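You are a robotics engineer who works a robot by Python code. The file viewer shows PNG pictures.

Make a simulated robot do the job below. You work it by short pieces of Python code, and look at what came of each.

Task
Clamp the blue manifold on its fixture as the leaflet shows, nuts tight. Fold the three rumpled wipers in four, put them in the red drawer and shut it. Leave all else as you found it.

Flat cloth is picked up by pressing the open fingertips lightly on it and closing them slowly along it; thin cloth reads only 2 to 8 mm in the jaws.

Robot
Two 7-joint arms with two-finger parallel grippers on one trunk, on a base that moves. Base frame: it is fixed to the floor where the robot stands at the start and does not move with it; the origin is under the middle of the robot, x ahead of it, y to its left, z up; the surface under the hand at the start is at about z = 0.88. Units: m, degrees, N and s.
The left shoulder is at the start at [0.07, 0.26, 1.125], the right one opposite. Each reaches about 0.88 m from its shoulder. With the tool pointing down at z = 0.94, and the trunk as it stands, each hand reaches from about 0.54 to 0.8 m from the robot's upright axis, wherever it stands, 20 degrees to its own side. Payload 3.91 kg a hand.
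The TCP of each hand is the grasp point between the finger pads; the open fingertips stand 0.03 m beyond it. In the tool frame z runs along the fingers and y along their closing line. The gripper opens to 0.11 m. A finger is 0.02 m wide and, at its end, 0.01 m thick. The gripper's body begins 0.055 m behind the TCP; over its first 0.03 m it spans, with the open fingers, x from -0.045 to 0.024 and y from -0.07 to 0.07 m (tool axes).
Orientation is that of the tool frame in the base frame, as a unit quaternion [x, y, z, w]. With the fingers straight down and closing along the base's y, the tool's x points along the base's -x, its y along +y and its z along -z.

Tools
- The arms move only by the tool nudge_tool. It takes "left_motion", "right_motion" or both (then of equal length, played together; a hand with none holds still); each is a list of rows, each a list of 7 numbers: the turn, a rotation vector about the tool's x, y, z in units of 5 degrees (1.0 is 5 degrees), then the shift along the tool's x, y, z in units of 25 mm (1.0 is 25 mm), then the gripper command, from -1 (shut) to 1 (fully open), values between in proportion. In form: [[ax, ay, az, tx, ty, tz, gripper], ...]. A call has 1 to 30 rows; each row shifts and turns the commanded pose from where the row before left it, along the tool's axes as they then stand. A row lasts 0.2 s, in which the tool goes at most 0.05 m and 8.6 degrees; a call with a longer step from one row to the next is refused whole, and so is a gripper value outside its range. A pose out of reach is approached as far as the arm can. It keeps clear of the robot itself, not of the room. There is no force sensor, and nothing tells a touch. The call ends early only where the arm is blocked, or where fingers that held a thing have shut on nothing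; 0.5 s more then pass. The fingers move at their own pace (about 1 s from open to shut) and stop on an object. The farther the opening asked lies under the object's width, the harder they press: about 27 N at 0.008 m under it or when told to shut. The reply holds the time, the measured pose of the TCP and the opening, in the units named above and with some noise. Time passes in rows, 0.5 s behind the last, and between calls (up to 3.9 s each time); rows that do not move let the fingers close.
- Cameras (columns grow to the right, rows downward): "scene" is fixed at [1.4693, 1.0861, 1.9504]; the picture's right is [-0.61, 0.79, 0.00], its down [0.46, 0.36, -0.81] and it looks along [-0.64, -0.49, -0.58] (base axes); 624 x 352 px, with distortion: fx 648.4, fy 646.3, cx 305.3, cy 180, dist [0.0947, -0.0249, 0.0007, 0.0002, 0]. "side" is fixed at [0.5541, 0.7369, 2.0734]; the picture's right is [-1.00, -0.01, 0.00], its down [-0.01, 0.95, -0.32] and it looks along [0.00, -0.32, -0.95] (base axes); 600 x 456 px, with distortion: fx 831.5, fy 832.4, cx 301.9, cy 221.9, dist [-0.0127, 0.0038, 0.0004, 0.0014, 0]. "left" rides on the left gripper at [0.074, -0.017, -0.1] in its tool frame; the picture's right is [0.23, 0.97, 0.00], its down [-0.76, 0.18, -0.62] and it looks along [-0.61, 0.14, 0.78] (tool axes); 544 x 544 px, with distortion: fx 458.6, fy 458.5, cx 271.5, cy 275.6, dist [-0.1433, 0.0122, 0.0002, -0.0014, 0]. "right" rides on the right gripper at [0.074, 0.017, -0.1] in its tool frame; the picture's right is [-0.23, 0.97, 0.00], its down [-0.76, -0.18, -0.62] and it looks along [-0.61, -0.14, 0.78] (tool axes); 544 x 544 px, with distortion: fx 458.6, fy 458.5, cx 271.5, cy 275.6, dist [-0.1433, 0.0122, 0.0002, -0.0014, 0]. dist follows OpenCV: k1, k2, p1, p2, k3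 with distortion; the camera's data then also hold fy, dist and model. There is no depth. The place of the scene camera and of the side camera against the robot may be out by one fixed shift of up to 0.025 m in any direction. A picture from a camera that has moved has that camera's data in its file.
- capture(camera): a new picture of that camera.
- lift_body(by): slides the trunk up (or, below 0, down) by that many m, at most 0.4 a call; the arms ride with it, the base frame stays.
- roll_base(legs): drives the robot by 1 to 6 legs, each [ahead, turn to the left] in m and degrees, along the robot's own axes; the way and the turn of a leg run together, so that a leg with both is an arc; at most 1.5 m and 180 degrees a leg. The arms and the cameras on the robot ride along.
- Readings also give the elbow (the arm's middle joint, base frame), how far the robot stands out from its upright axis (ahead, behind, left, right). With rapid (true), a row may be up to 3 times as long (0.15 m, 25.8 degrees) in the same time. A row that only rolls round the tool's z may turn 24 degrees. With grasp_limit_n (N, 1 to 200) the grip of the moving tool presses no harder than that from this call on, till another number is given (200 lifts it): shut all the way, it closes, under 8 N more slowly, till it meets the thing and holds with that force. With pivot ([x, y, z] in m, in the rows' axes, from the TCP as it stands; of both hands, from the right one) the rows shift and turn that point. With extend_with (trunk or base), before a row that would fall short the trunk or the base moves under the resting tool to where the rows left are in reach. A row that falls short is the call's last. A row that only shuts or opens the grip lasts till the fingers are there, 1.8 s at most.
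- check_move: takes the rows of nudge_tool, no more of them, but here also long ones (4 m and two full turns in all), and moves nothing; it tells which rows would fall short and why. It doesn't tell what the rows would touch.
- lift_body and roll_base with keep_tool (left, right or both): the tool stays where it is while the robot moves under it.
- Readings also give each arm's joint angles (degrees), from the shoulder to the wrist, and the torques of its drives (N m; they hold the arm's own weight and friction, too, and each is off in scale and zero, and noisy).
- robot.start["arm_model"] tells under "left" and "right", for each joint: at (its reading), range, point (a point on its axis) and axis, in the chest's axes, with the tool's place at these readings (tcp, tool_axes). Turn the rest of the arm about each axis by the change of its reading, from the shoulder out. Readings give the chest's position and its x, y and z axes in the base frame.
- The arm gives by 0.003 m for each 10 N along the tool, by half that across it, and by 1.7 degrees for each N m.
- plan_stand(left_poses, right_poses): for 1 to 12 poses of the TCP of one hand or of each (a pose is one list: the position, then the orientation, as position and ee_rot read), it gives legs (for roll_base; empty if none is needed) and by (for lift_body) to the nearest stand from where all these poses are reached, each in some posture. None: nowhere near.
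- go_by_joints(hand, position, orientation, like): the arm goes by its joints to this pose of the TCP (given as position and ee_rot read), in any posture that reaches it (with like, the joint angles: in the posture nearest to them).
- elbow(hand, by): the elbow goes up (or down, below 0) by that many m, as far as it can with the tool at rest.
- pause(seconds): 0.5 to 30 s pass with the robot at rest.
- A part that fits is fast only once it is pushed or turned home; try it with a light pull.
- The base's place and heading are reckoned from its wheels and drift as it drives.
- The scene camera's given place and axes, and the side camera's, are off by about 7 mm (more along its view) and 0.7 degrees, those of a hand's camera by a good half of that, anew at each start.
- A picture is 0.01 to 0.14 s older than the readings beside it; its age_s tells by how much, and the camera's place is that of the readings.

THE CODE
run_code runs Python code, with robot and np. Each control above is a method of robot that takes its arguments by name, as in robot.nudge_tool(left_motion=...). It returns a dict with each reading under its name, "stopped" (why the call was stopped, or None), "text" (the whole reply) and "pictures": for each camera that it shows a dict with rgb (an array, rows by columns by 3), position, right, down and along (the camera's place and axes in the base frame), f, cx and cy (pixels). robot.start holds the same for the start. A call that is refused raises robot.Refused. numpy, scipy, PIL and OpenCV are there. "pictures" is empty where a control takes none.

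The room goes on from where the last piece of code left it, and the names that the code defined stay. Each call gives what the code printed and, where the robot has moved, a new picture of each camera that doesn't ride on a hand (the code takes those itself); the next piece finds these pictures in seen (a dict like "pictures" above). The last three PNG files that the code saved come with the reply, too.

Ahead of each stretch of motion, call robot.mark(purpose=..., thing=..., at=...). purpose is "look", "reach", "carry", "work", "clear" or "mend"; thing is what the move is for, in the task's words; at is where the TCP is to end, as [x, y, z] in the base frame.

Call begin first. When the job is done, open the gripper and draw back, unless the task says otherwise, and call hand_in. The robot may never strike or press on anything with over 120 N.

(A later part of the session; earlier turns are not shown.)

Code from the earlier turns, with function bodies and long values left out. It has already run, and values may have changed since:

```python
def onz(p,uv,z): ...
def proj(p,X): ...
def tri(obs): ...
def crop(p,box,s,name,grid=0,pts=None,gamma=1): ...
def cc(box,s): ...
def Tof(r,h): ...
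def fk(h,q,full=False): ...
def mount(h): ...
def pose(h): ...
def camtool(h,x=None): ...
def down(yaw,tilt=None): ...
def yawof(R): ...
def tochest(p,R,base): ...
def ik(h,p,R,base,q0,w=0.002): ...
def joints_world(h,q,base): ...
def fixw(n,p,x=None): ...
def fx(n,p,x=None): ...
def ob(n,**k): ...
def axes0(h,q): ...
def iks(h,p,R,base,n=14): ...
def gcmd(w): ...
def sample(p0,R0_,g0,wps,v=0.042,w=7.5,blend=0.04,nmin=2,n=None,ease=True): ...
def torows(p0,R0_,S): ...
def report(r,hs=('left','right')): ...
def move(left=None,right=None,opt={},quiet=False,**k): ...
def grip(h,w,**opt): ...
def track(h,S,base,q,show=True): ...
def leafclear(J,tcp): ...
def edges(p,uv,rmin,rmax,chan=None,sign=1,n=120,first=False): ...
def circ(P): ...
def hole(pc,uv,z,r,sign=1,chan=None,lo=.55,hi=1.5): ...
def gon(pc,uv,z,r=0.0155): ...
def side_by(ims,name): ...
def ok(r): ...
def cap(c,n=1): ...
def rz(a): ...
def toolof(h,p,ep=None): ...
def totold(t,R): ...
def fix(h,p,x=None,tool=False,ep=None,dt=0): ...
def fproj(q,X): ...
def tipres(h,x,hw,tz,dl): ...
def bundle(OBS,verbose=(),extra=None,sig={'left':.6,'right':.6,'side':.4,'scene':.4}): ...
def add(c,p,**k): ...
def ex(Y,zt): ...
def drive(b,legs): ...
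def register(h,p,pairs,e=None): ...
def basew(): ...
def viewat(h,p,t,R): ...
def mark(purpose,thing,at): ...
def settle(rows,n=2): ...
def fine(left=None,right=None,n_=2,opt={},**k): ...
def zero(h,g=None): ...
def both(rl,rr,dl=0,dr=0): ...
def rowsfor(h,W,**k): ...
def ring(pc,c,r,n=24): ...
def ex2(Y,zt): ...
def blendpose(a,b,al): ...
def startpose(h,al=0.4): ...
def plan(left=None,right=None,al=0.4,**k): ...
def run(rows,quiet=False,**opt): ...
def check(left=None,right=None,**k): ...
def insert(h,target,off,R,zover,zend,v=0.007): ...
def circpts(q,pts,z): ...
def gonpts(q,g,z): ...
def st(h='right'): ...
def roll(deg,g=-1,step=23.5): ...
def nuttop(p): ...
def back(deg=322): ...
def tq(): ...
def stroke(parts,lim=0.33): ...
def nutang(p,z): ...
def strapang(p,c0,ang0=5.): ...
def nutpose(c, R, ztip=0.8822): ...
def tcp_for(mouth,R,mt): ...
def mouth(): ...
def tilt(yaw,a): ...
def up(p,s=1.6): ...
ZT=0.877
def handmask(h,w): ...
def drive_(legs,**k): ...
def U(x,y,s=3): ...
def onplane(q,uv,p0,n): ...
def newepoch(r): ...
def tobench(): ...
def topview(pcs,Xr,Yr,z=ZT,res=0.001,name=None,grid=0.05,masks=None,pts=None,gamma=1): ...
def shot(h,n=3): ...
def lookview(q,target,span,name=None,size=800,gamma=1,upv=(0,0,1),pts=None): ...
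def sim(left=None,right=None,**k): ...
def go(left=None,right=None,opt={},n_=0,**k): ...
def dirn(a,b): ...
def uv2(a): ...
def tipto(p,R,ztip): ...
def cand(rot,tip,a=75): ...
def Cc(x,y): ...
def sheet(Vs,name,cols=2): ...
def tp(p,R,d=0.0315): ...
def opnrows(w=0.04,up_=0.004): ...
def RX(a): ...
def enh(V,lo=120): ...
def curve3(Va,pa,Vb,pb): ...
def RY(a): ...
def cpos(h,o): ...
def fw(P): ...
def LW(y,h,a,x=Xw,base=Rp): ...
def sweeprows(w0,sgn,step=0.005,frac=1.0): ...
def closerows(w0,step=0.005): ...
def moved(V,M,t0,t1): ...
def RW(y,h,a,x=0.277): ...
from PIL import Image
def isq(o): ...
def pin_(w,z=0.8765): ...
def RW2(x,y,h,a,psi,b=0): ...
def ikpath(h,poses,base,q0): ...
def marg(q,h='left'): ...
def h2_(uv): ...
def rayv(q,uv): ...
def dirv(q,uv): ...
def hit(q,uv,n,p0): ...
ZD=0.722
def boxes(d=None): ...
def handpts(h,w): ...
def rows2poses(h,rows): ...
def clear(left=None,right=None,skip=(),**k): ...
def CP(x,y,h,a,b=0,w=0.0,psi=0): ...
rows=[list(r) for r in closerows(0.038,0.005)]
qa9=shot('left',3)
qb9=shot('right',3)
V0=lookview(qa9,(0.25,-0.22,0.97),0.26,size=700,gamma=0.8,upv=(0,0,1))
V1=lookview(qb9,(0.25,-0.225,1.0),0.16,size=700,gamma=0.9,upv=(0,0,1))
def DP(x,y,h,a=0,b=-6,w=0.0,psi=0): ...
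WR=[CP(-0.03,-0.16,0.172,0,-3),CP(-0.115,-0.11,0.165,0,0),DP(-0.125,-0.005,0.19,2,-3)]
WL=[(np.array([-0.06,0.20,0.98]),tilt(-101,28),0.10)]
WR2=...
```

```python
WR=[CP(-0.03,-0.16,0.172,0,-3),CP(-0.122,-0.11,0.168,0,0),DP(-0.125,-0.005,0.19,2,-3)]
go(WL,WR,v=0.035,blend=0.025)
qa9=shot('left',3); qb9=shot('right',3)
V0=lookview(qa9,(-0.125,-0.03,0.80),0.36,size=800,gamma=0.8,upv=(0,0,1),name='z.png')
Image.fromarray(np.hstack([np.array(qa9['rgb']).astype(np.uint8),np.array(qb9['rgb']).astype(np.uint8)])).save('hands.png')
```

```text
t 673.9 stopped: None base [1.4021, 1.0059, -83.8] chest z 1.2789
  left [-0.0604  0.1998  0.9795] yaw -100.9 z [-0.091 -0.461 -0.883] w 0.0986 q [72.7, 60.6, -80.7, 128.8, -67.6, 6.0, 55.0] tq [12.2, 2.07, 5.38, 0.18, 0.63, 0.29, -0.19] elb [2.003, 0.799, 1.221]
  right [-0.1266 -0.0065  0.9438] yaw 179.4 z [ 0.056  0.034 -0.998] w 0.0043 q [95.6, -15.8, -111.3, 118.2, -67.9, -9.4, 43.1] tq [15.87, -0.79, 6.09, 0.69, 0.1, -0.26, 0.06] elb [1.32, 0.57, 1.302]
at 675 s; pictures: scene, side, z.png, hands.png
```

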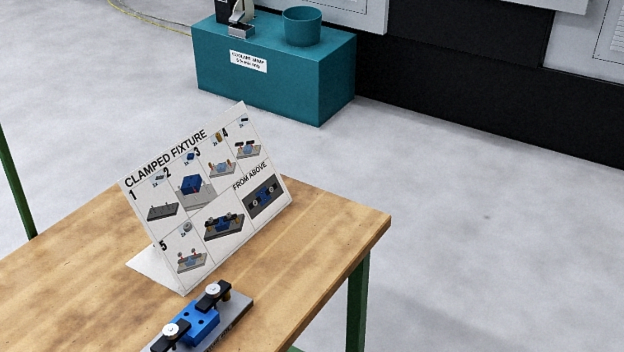

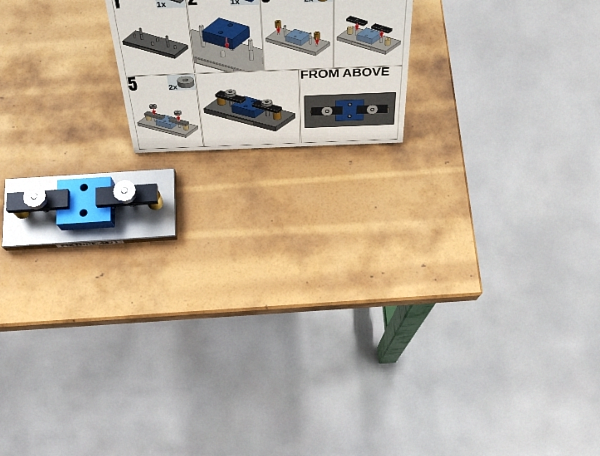

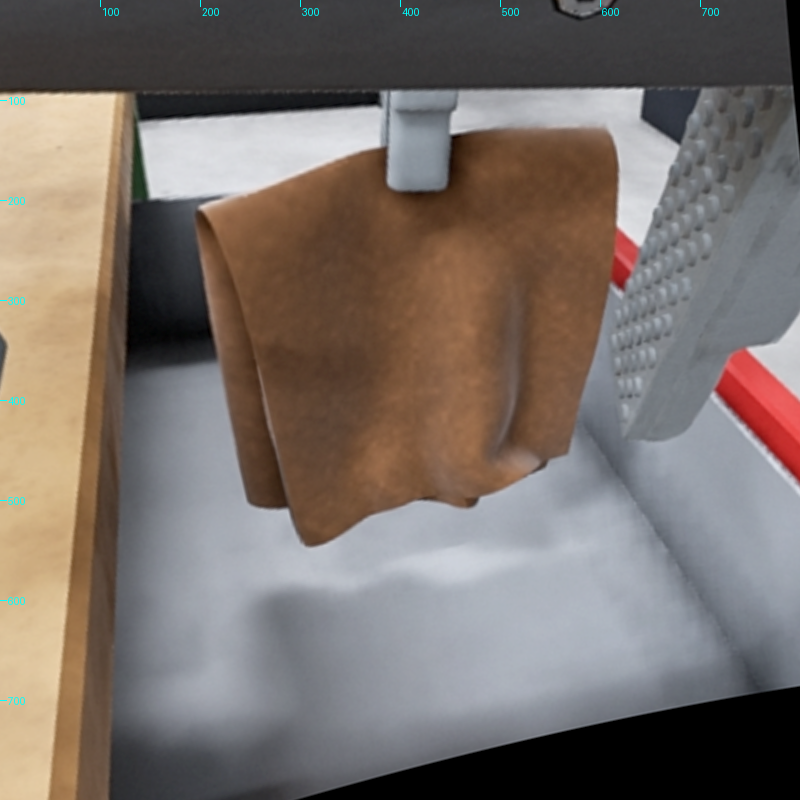

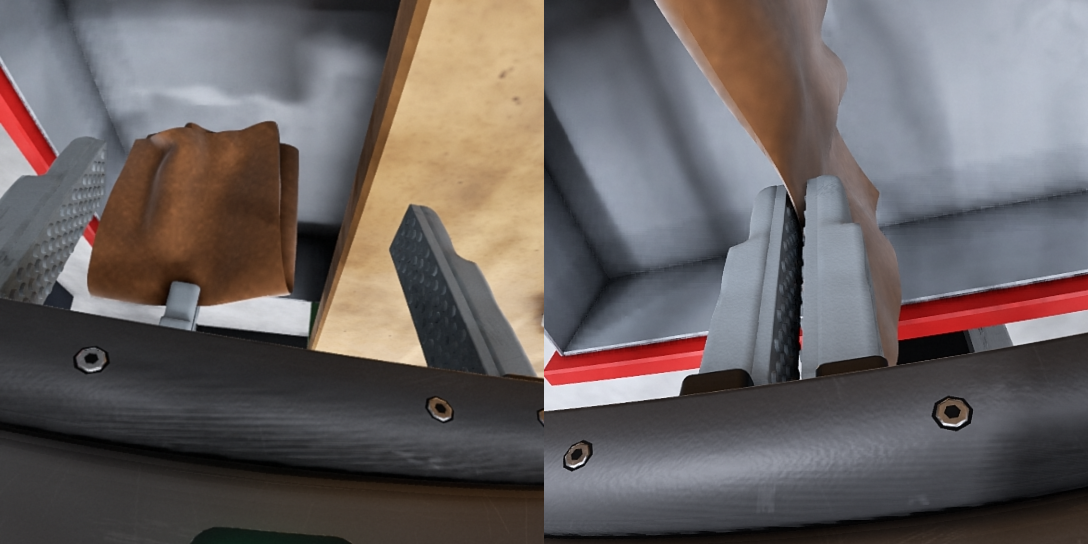

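```python
WR2=[DP(-0.125,-0.03,0.160,2,-3,psi=-8),DP(-0.125,-0.085,0.128,0,-4,psi=-8),DP(-0.125,-0.188,0.034,-9,-6,psi=-4),DP(-0.125,-0.203,0.019,-12,-6,psi=-3)]
clear(None,WR2,v=0.018,blend=0.015)
go(None,WR2,v=0.018,blend=0.015)
st('right')
qa9=shot('left',6); qb9=shot('right',6)
V0=lookview(qa9,(-0.125,-0.14,0.74),0.28,size=800,gamma=0.8,upv=(0,0,1),name='z.png')
Image.fromarray(np.hstack([np.array(qa9['rgb']).astype(np.uint8),np.array(qb9['rgb']).astype(np.uint8)])).save('hands.png')
```

```text
right 16 rows; wrist 0.378..0.415 {'bench': (0.037, 'cam', 15), 'front': (0.059, 'body', 15), 'wallR': (0.012, 'body', 15), 'floor': (0.016, 'finger', 15)} end [-0.128 -0.196  0.772]
   every row is in reach
t 679.0 stopped: None base [1.4021, 1.0059, -83.7] chest z 1.2799
  right [-0.1283 -0.1965  0.7719] yaw 176.7 z [ 0.105 -0.21  -0.972] w 0.0043 q [73.1, -1.7, -134.8, 114.4, -70.4, -32.4, 35.6] tq [15.79, -3.09, 3.45, 3.29, -0.31, -0.08, 0.14] elb [1.222, 0.559, 1.15]
  meas z 0.7719 cmd z 0.7716  xy err [-0.0001 -0.0001]  yaw lag 0.1
at 679 s; pictures: scene, side, z.png, hands.png
```

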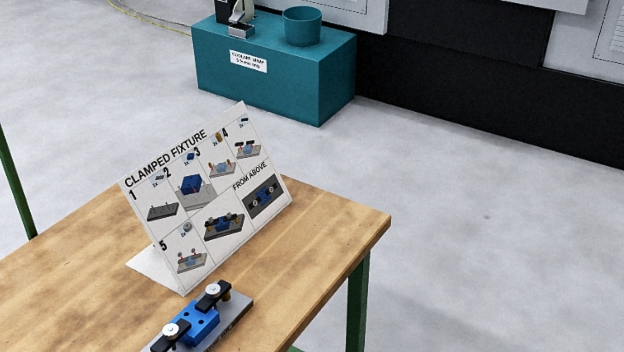

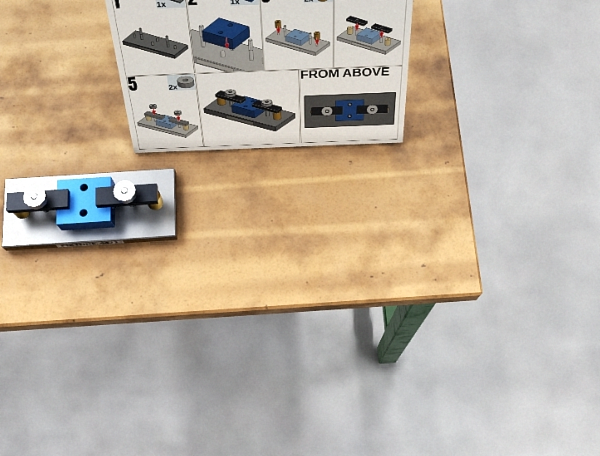

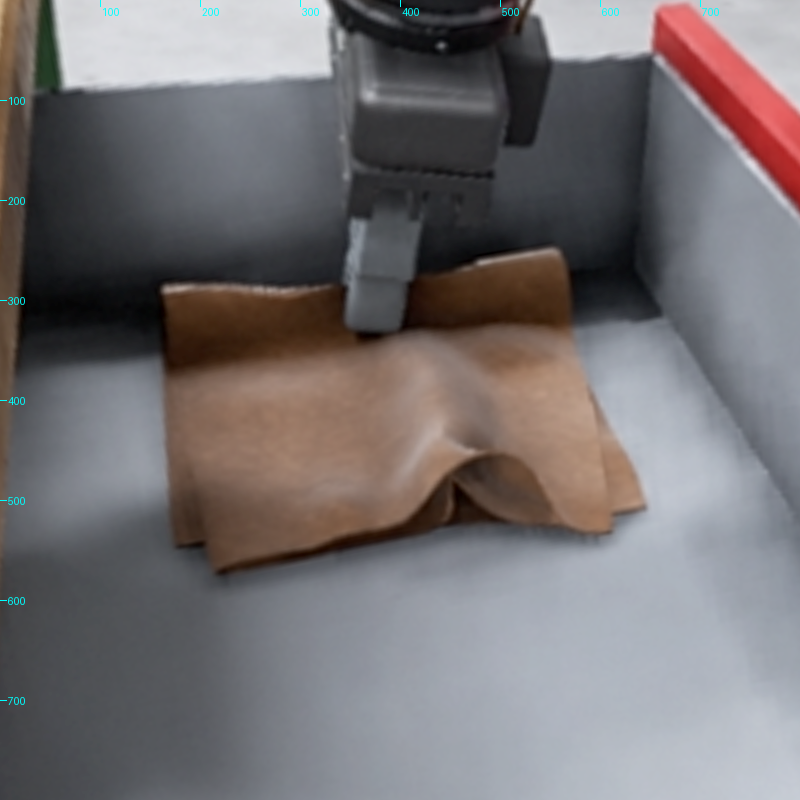

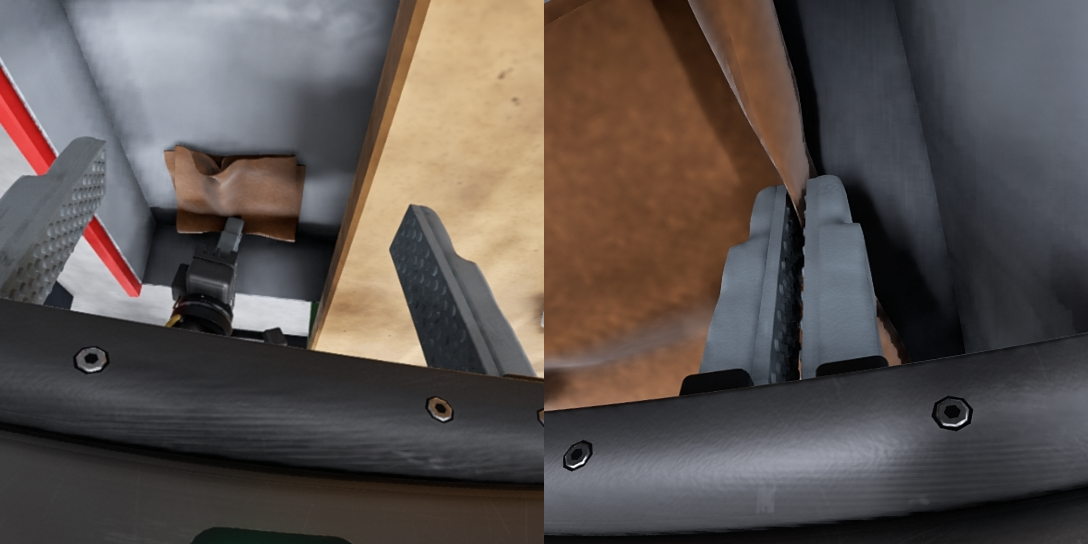

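```python
mark('clear','brown wiper',[-0.125,-0.19,0.90])
W=[DP(-0.125,-0.209,0.020,-12,-6,0.026,psi=-3)]
go(None,W,n=3)
W=[DP(-0.125,-0.209,0.05,-12,-6,0.03,psi=-3),DP(-0.11,-0.18,0.17,-6,-12,0.06,psi=-3)]
clear(None,W)
go(None,W)
qa9=shot('left',6); qb9=shot('right',6)
V0=lookview(qa9,(-0.125,-0.15,0.74),0.28,size=800,gamma=0.8,upv=(0,0,1),name='z.png')
topview([qb9],(-0.28,0.02),(-0.30,0.02),z=0.728,res=0.0004,name='wr.png',grid=0.02,gamma=0.8)
```

```text
t 679.9 stopped: None base [1.4021, 1.0059, -83.8] chest z 1.2799
  right [-0.1284 -0.202   0.7728] yaw 176.6 z [ 0.106 -0.209 -0.972] w 0.0261 q [73.3, -0.9, -135.1, 115.1, -70.3, -33.0, 35.5] tq [16.34, -3.56, 4.02, 3.75, -0.34, -0.09, 0.08] elb [1.218, 0.558, 1.15]
right 6 rows; wrist 0.308..0.400 {'bench': (0.044, 'cam', 0), 'wallR': (0.018, 'finger', 0), 'floor': (0.031, 'finger', 0)} end [-0.117 -0.177  0.923]
   every row is in reach
t 681.6 stopped: None base [1.4021, 1.0059, -83.8] chest z 1.2803
  right [-0.1154 -0.1775  0.9229] yaw 176.4 z [ 0.205 -0.106 -0.973] w 0.06 q [95.5, -7.1, -127.1, 139.6, -73.7, -26.2, 59.2] tq [16.41, -1.12, 3.93, 2.65, -0.43, -0.18, 0.17] elb [1.262, 0.546, 1.297]
at 682 s; pictures: scene, side, z.png, wr.png
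```

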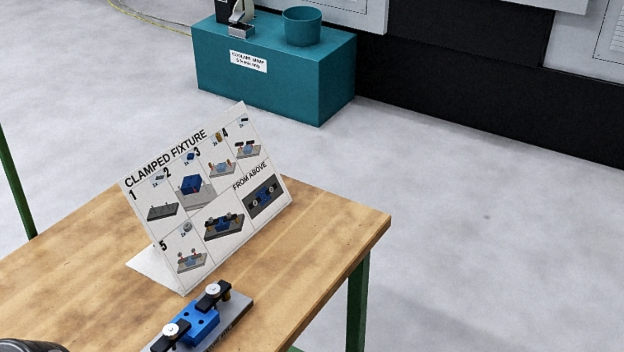

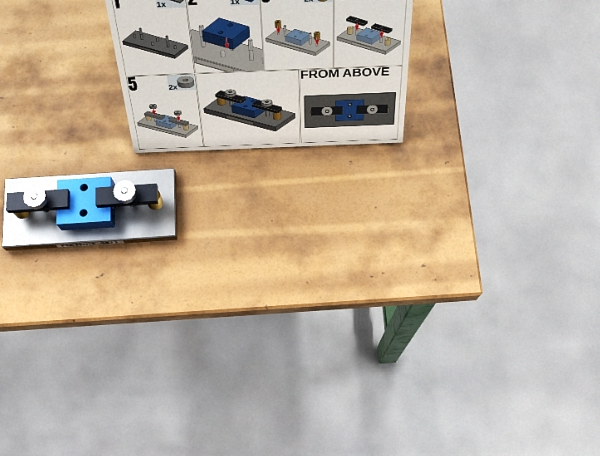

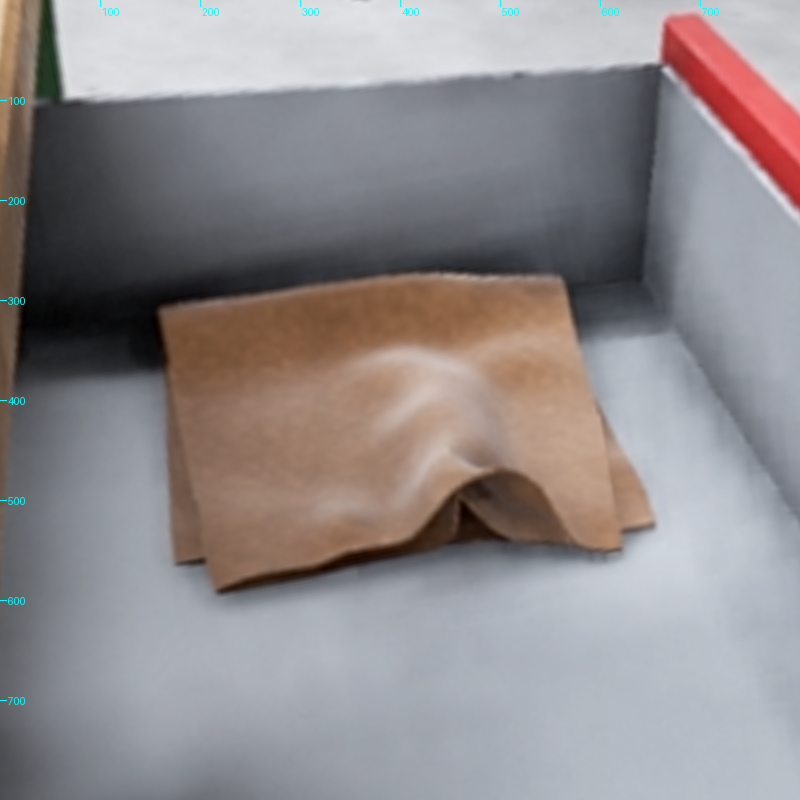

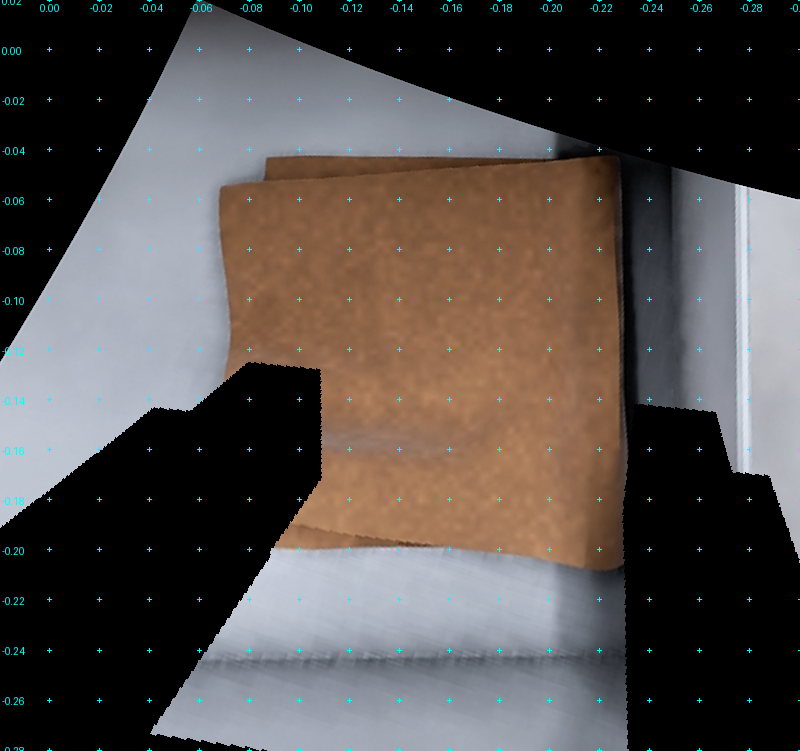

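```python
WR=[(np.array([-0.06,-0.17,0.98]),tilt(130,15),0.09),(np.array([-0.02,-0.16,1.0]),tilt(72,44),0.105)]
WL=[(np.array([0.10,0.20,1.02]),tilt(-140,8),0.06),CP(0.258,0.19,0.085,6,-8,0.038)]
clear(WL,WR)
mark('reach','purple wiper',[0.265,0.19,0.911])
go(WL,WR)
qa9=shot('left',6); qb9=shot('right',6)
V0=lookview(qb9,(0.25,0.24,0.89),0.28,size=800,gamma=0.8,upv=(0,0,1),name='z.png')
topview([qa9],(0.12,0.38),(0.08,0.36),z=0.886,res=0.0004,name='wl.png',grid=0.02,gamma=0.8)
```

```text
left 18 rows; wrist 0.362..0.598 {} end [0.254 0.187 0.993]
right 18 rows; wrist 0.311..0.364 {} end [-0.02 -0.16  1.  ]
   every row is in reach
t 685.8 stopped: None base [1.4021, 1.0059, -83.7] chest z 1.2798
  left [0.2534 0.1857 0.9937] yaw 179.5 z [ 0.138  0.103 -0.985] w 0.0377 q [99.8, 10.9, -126.3, 57.8, -64.1, 16.2, -41.0] tq [25.18, -0.69, 3.82, -3.93, 0.04, -0.37, -0.08] elb [1.756, 0.601, 1.326]
  right [-0.0193 -0.1607  0.9994] yaw 71.8 z [ 0.212  0.661 -0.72 ] w 0.1058 q [84.6, 47.2, -106.8, 134.1, -30.7, -21.8, 88.0] tq [16.16, -1.07, 6.91, 2.46, 1.5, 0.02, 0.06] elb [0.925, 0.6051, 1.244]
at 686 s; pictures: scene, side, z.png, wl.png
```

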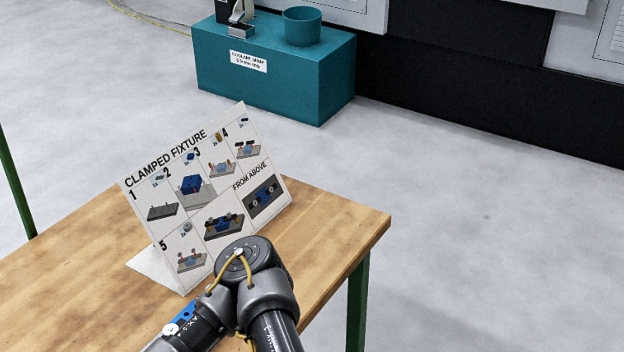

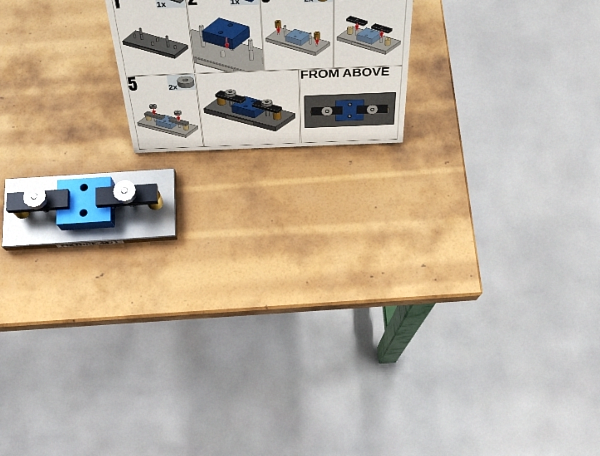

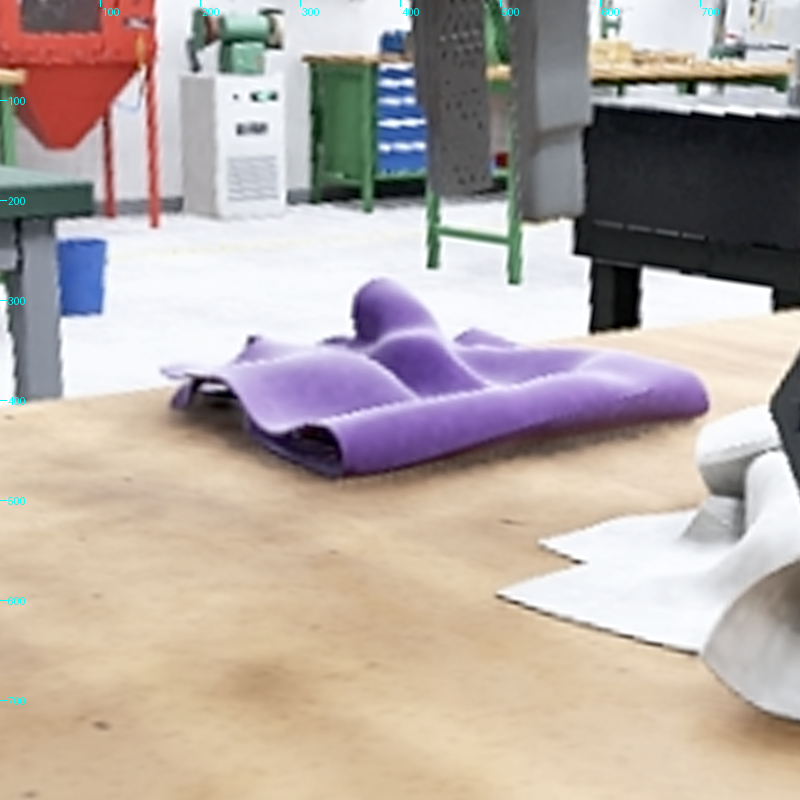

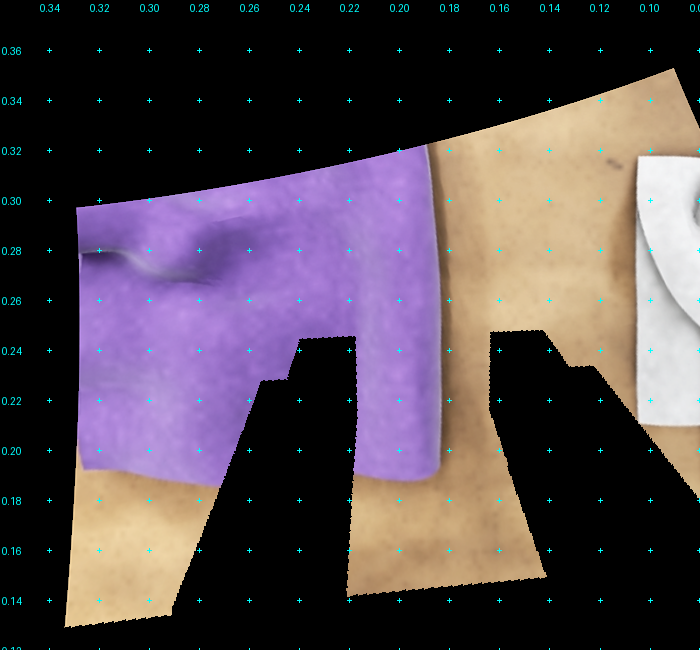

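```python
w0=0.040; yc=0.184-0.007+w0/2
WL=[CP(0.269,yc,0.035,6,-6,w0),CP(0.269,yc,0.002,6,-6,w0)]
clear(WL,None,skip=('bench',))
go(WL,None,v=0.02,blend=0.01)
st('left')
run({'left':[list(r) for r in closerows(w0,0.005)]})
st('left')
qa9=shot('left',8); qb9=shot('right',8)
V0=lookview(qb9,(0.24,0.23,0.90),0.22,size=700,gamma=0.8,upv=(0,0,1))
V1=lookview(qa9,(0.265,yc,0.885),0.12,size=700,gamma=0.9,upv=(0,0,1))
sheet([V0,V1],'z.png',2)
```

```text
left 4 rows; wrist 0.607..0.635 {} end [0.266 0.194 0.91 ]
   every row is in reach
t 687.5 stopped: None base [1.4021, 1.0059, -83.7] chest z 1.2802
  left [0.2654 0.1938 0.9134] yaw 179.6 z [ 0.113  0.104 -0.988] w 0.0403 q [88.1, 5.7, -126.7, 38.6, -62.3, 18.0, -50.6] tq [20.79, -1.74, 1.88, -2.76, 0.19, -0.03, -0.09] elb [1.722, 0.593, 1.249]
  meas z 0.9134 cmd z 0.9102  xy err [-0.0004  0.    ]  yaw lag 0.1
t 690.3 stopped: None base [1.4021, 1.0059, -83.7] chest z 1.28
  left [0.2662 0.1928 0.9167] yaw 179.3 z [ 0.112  0.108 -0.988] w 0.007 q [88.3, 5.3, -127.0, 37.9, -62.7, 18.5, -51.0] tq [16.94, -0.52, 1.03, -2.11, -0.29, 0.25, -0.12] elb [1.719, 0.592, 1.25]
  meas z 0.9167 cmd z 0.9102  xy err [ 0.0005 -0.0009]  yaw lag -0.1
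at 690 s; pictures: scene, side, z.png
```

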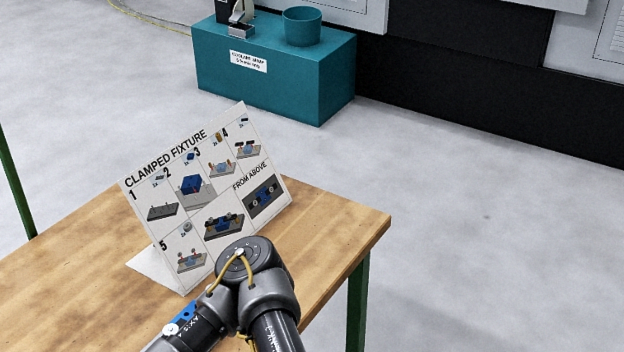

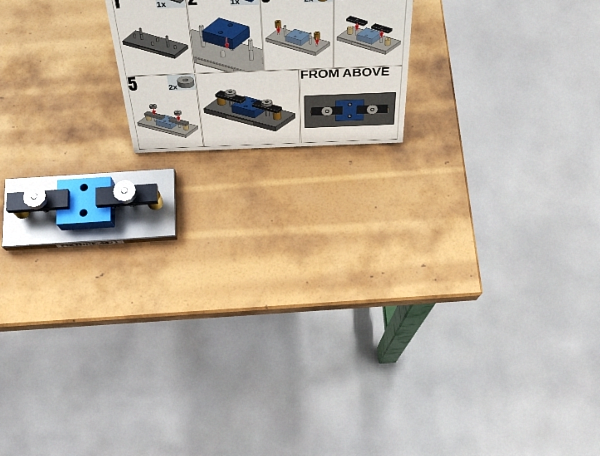

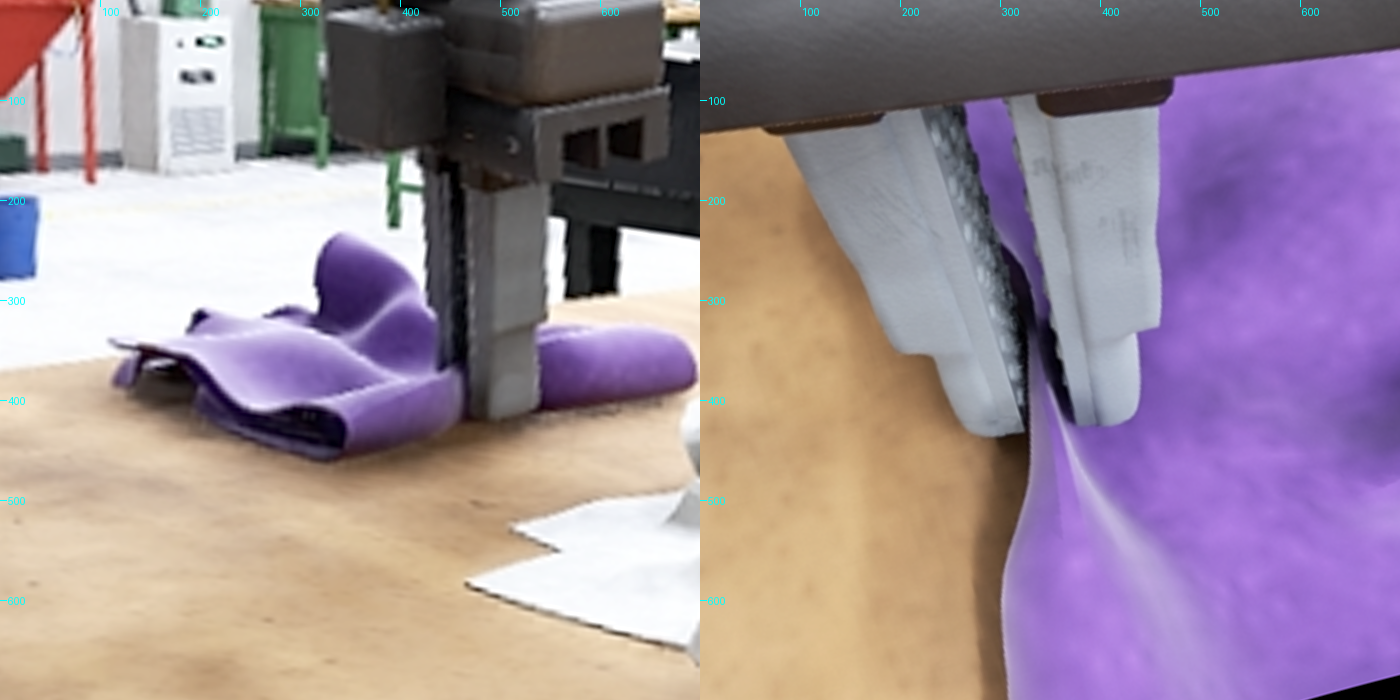

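```python
WL=[CP(0.267,0.20,0.04,5,-6),CP(0.235,0.235,0.175,0,-6)]
clear(WL,None,skip=('bench',))
mark('carry','purple wiper',[-0.125,0.17,0.772])
go(WL,None,v=0.025,al=0)
qa9=shot('left',3); qb9=shot('right',3)
V0=lookview(qb9,(0.235,0.235,0.97),0.26,size=700,gamma=0.8,upv=(0,0,1))
V1=lookview(qa9,(0.235,0.235,1.0),0.16,size=700,gamma=0.9,upv=(0,0,1))
sheet([V0,V1],'z.png',2)
```

```text
left 6 rows; wrist 0.574..0.627 {} end [0.232 0.235 1.083]
   every row is in reach
t 692.6 stopped: None base [1.4021, 1.0059, -83.8] chest z 1.2805
  left [0.2314 0.2343 1.0833] yaw 179.4 z [ 0.109  0.005 -0.994] w 0.0029 q [108.0, 22.2, -118.7, 65.6, -72.4, 19.7, -47.6] tq [23.47, -2.46, 4.44, -4.21, -0.01, -0.05, -0.14] elb [1.823, 0.635, 1.378]
at 694 s; pictures: scene, side, z.png
```

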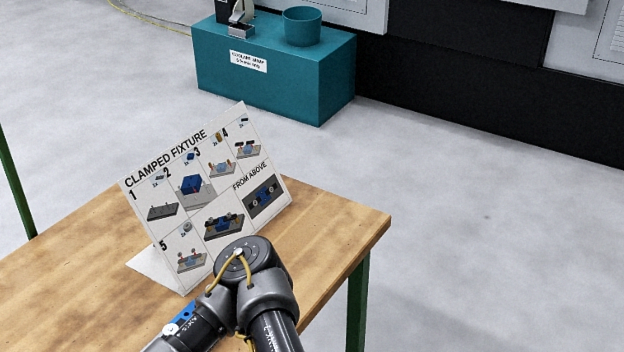

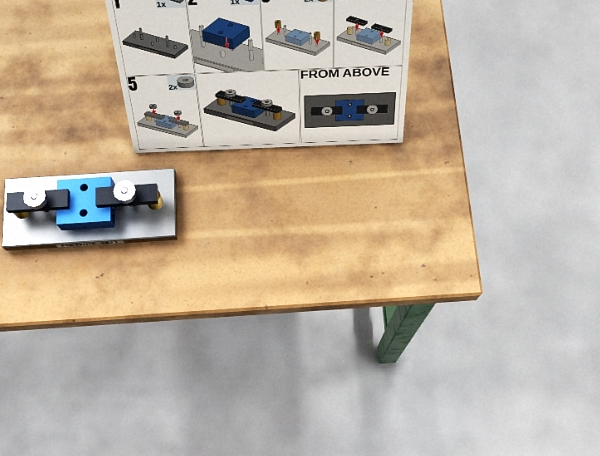

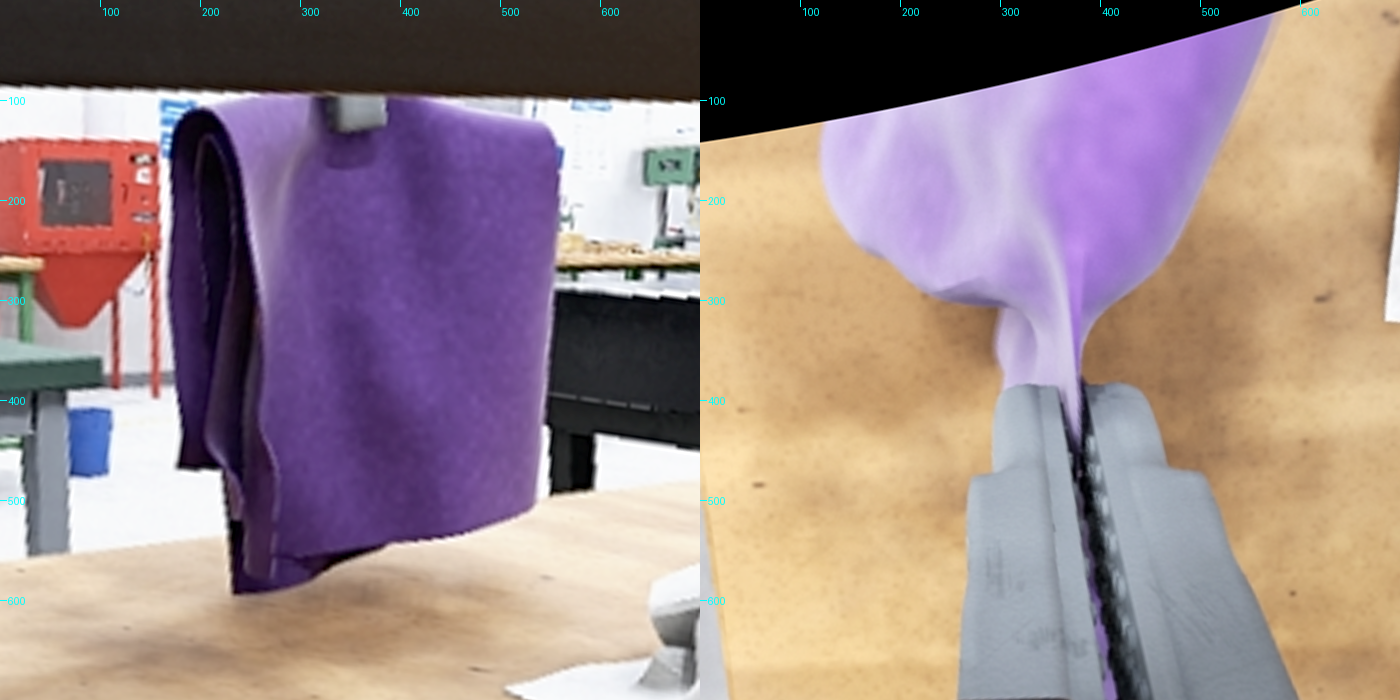

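```python
WL=[CP(0.04,0.17,0.187,0,0),CP(-0.122,0.05,0.183,0,6),DP(-0.125,0.165,0.208,0,7)]
WR=[(np.array([-0.03,-0.27,1.0]),tilt(101,32),0.105)]
WL2=[DP(-0.125,0.142,0.182,0,6),DP(-0.125,0.088,0.150,0,2),DP(-0.125,-0.035,0.034,4,-4),DP(-0.125,-0.05,0.019,5,-5)]
clear(WL,WR,v=0.033,blend=0.025)
clear(WL+WL2,None)
```

```text
left 19 rows; wrist 0.288..0.559 {} end [-0.121  0.165  0.961]
right 19 rows; wrist 0.332..0.370 {} end [-0.03 -0.27  1.  ]
   every row is in reach
left 22 rows; wrist 0.288..0.556 {'bench': (0.033, 'cam', 21), 'floor': (0.017, 'finger', 21)} end [-0.128 -0.053  0.772]
   every row is in reach
at 694 s; pictures: scene, side
```

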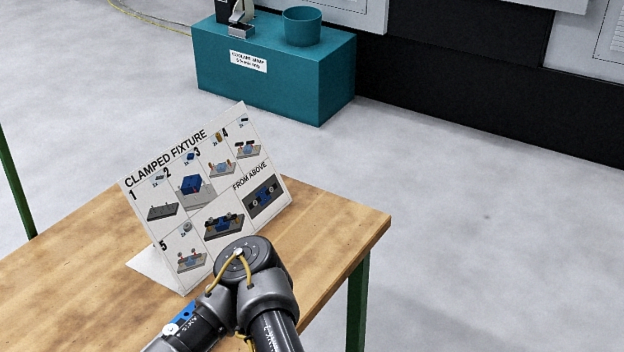

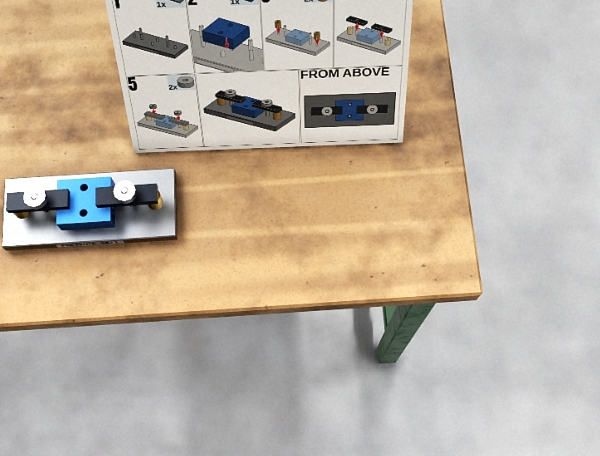

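```python
WL=[CP(0.04,0.16,0.187,0,2),CP(-0.122,0.035,0.183,0,8),DP(-0.125,0.163,0.208,0,9)]
clear(WL,WR,v=0.03,blend=0.025)
go(WL,WR,v=0.03,blend=0.025)
qa9=shot('left',3); qb9=shot('right',3)
V0=lookview(qb9,(-0.125,0.16,0.82),0.34,size=800,gamma=0.8,upv=(0,0,1),name='z.png')
Image.fromarray(np.hstack([np.array(qa9['rgb']).astype(np.uint8),np.array(qb9['rgb']).astype(np.uint8)])).save('hands.png')
```

```text
left 21 rows; wrist 0.297..0.561 {} end [-0.12   0.163  0.961]
right 21 rows; wrist 0.332..0.370 {} end [-0.03 -0.27  1.  ]
   every row is in reach
t 698.8 stopped: None base [1.4021, 1.0059, -83.8] chest z 1.2797
  left [-0.1207  0.1637  0.9612] yaw 179.4 z [-0.155 -0.003 -0.988] w 0.0029 q [97.5, 30.4, -117.0, 140.3, -67.1, -4.6, 14.3] tq [16.0, -1.94, 4.08, 0.64, -0.1, 0.04, -0.1] elb [1.872, 0.649, 1.31]
  right [-0.0298 -0.2707  0.9989] yaw 101.1 z [-0.101  0.523 -0.847] w 0.1058 q [95.7, 55.7, -111.2, 125.9, -47.2, 10.1, 59.0] tq [15.29, -3.69, 7.09, 1.32, 0.96, 0.11, 0.17] elb [0.882, 0.639, 1.292]
at 700 s; pictures: scene, side, z.png, hands.png
```

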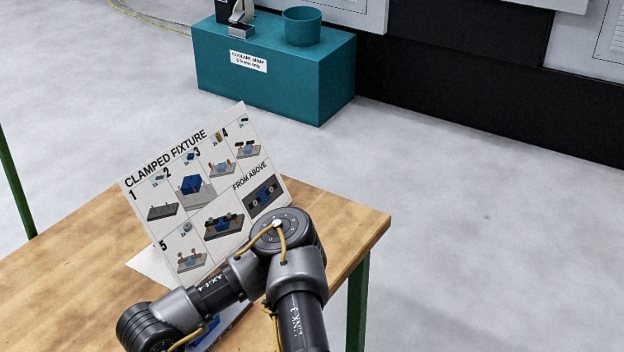

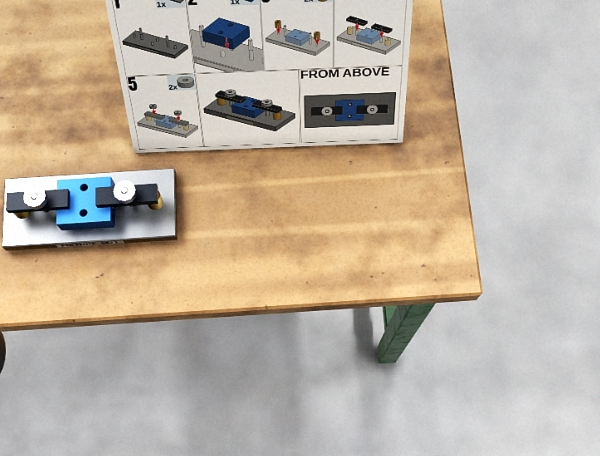

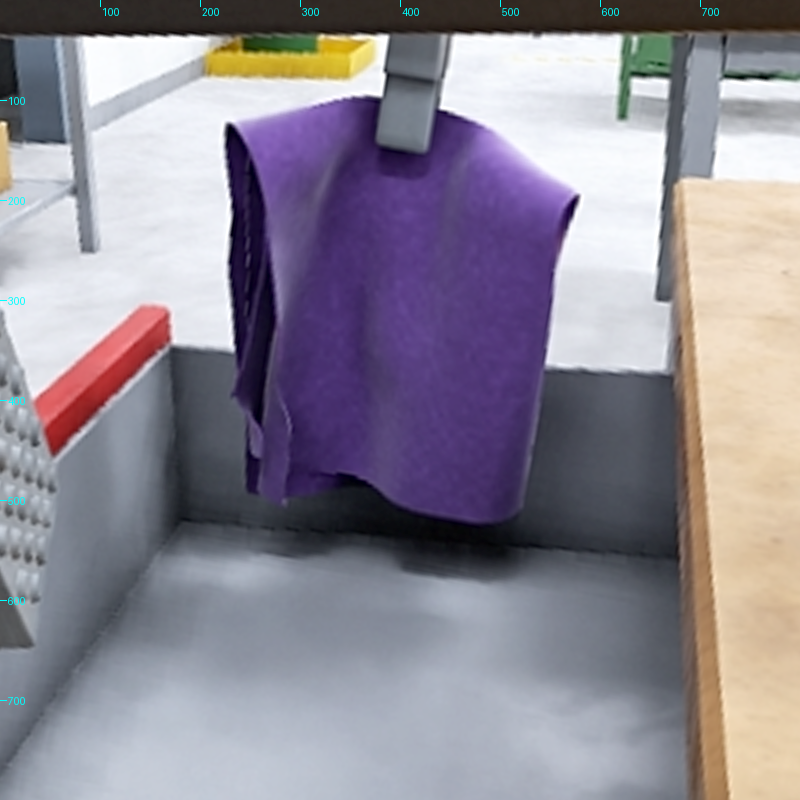

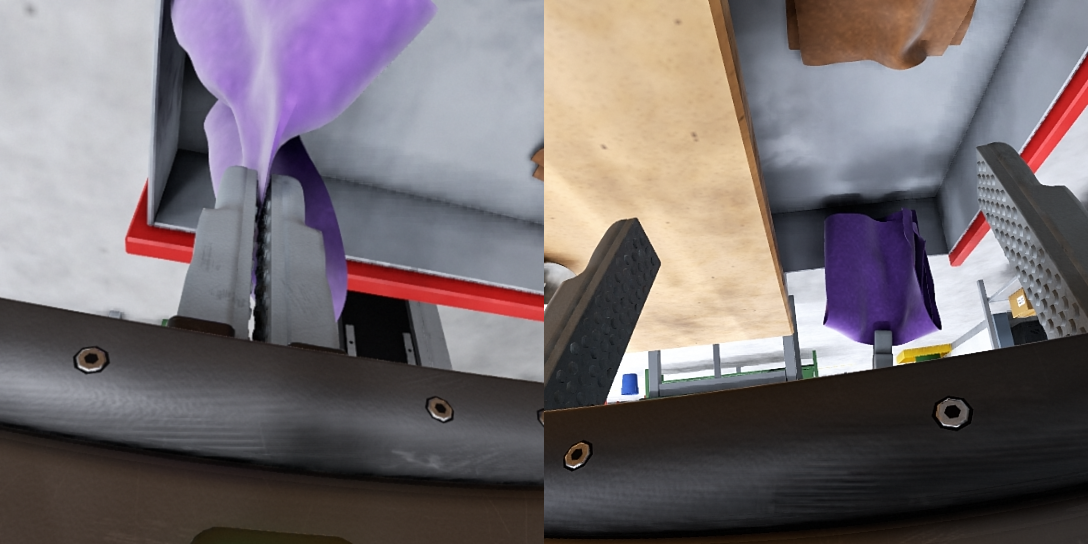

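```python
WL2=[DP(-0.125,0.135,0.178,0,1),DP(-0.125,0.088,0.150,0,-5),DP(-0.125,-0.035,0.036,5,-6),DP(-0.125,-0.048,0.022,6,-6)]
clear(WL2,None,v=0.018,blend=0.015)
go(WL2,None,v=0.018,blend=0.015)
qa9=shot('left',6); qb9=shot('right',6)
V0=lookview(qb9,(-0.125,0.02,0.74),0.28,size=800,gamma=0.8,upv=(0,0,1),name='z.png')
Image.fromarray(np.hstack([np.array(qa9['rgb']).astype(np.uint8),np.array(qb9['rgb']).astype(np.uint8)])).save('hands.png')
```

```text
left 18 rows; wrist 0.296..0.472 {'bench': (0.036, 'cam', 17), 'floor': (0.02, 'finger', 17)} end [-0.128 -0.051  0.775]
   every row is in reach
t 703.6 stopped: None base [1.4021, 1.0059, -83.8] chest z 1.2793
  left [-0.1293 -0.0512  0.7748] yaw 179.1 z [ 0.105  0.099 -0.99 ] w 0.0029 q [71.4, -14.9, -126.6, 100.3, -70.2, -25.9, 27.5] tq [14.01, -4.72, 4.5, 1.15, -0.28, -0.15, -0.15] elb [1.584, 0.621, 1.147]
at 704 s; pictures: scene, side, z.png, hands.png
```

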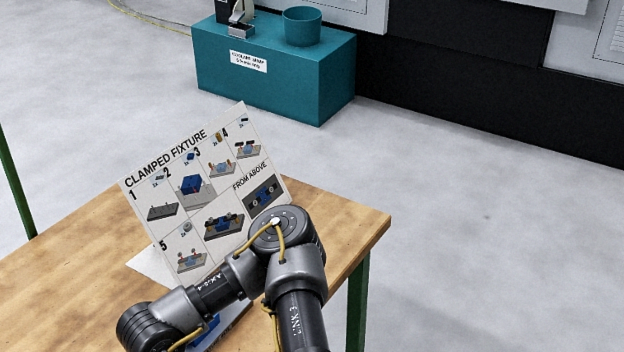

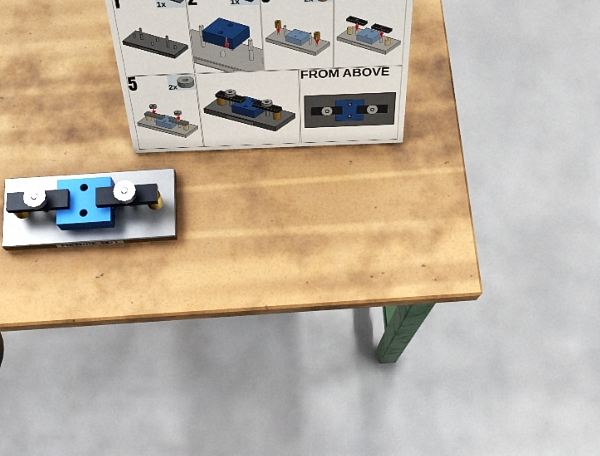

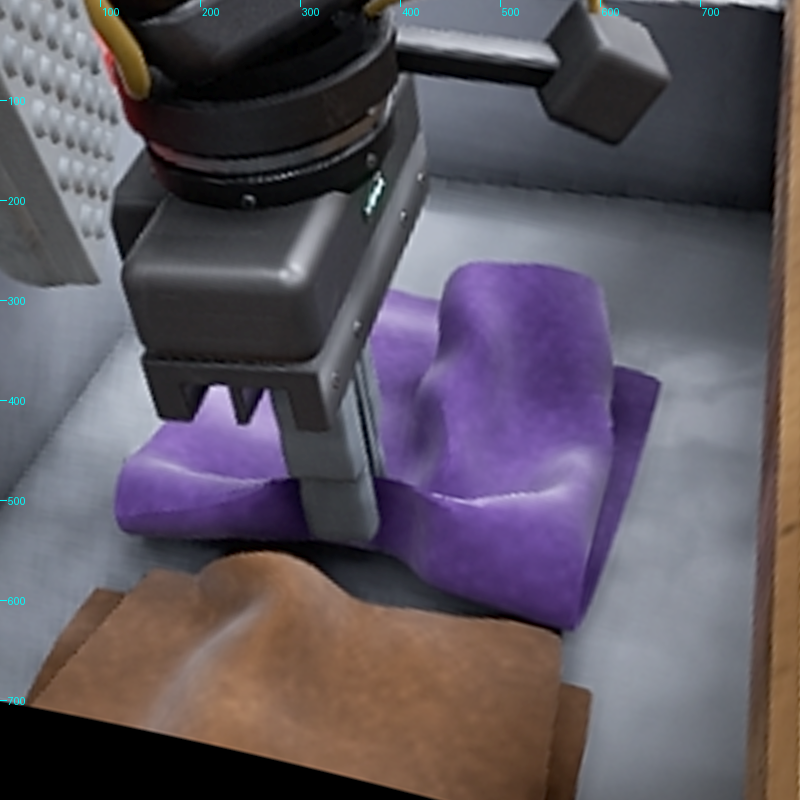

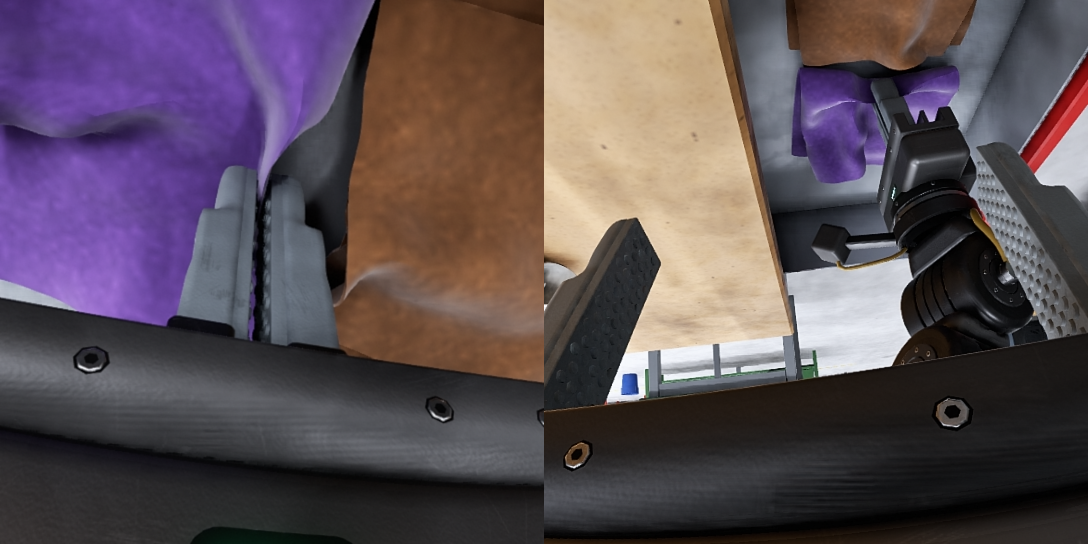

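```python
mark('clear','purple wiper',[-0.11,0.07,0.90])
go([DP(-0.125,-0.053,0.024,6,-6,0.024)],None,n=3)
W=[DP(-0.125,-0.053,0.07,6,-6,0.04),DP(-0.105,0.06,0.155,3,-12,0.08)]
clear(W,None)
go(W,None)
qa9=shot('left',6); qb9=shot('right',6)
V0=lookview(qb9,(-0.125,0.02,0.74),0.28,size=800,gamma=0.8,upv=(0,0,1),name='z.png')
topview([qa9],(-0.27,0.0),(-0.10,0.23),z=0.730,res=0.0004,name='wl.png',grid=0.02,gamma=0.7)
```

```text
t 704.5 stopped: None base [1.4021, 1.0059, -83.8] chest z 1.2793
  left [-0.1291 -0.056   0.7771] yaw 179.5 z [ 0.106  0.111 -0.988] w 0.0238 q [71.5, -15.9, -126.2, 99.4, -71.1, -24.9, 28.2] tq [14.31, -4.89, 4.34, 1.52, -0.54, -0.19, -0.08] elb [1.577, 0.622, 1.149]
left 7 rows; wrist 0.322..0.462 {'bench': (0.045, 'cam', 0), 'floor': (0.037, 'finger', 0)} end [-0.112  0.058  0.908]
   every row is in reach
t 706.6 stopped: None base [1.4021, 1.0059, -83.8] chest z 1.2806
  left [-0.1111  0.0584  0.9082] yaw 179.5 z [ 0.208  0.052 -0.977] w 0.08 q [92.5, -4.8, -126.4, 136.3, -73.0, -29.7, 48.6] tq [14.69, -1.07, 3.34, 1.08, -0.56, -0.09, -0.16] elb [1.653, 0.587, 1.279]
at 707 s; pictures: scene, side, z.png, wl.png
```

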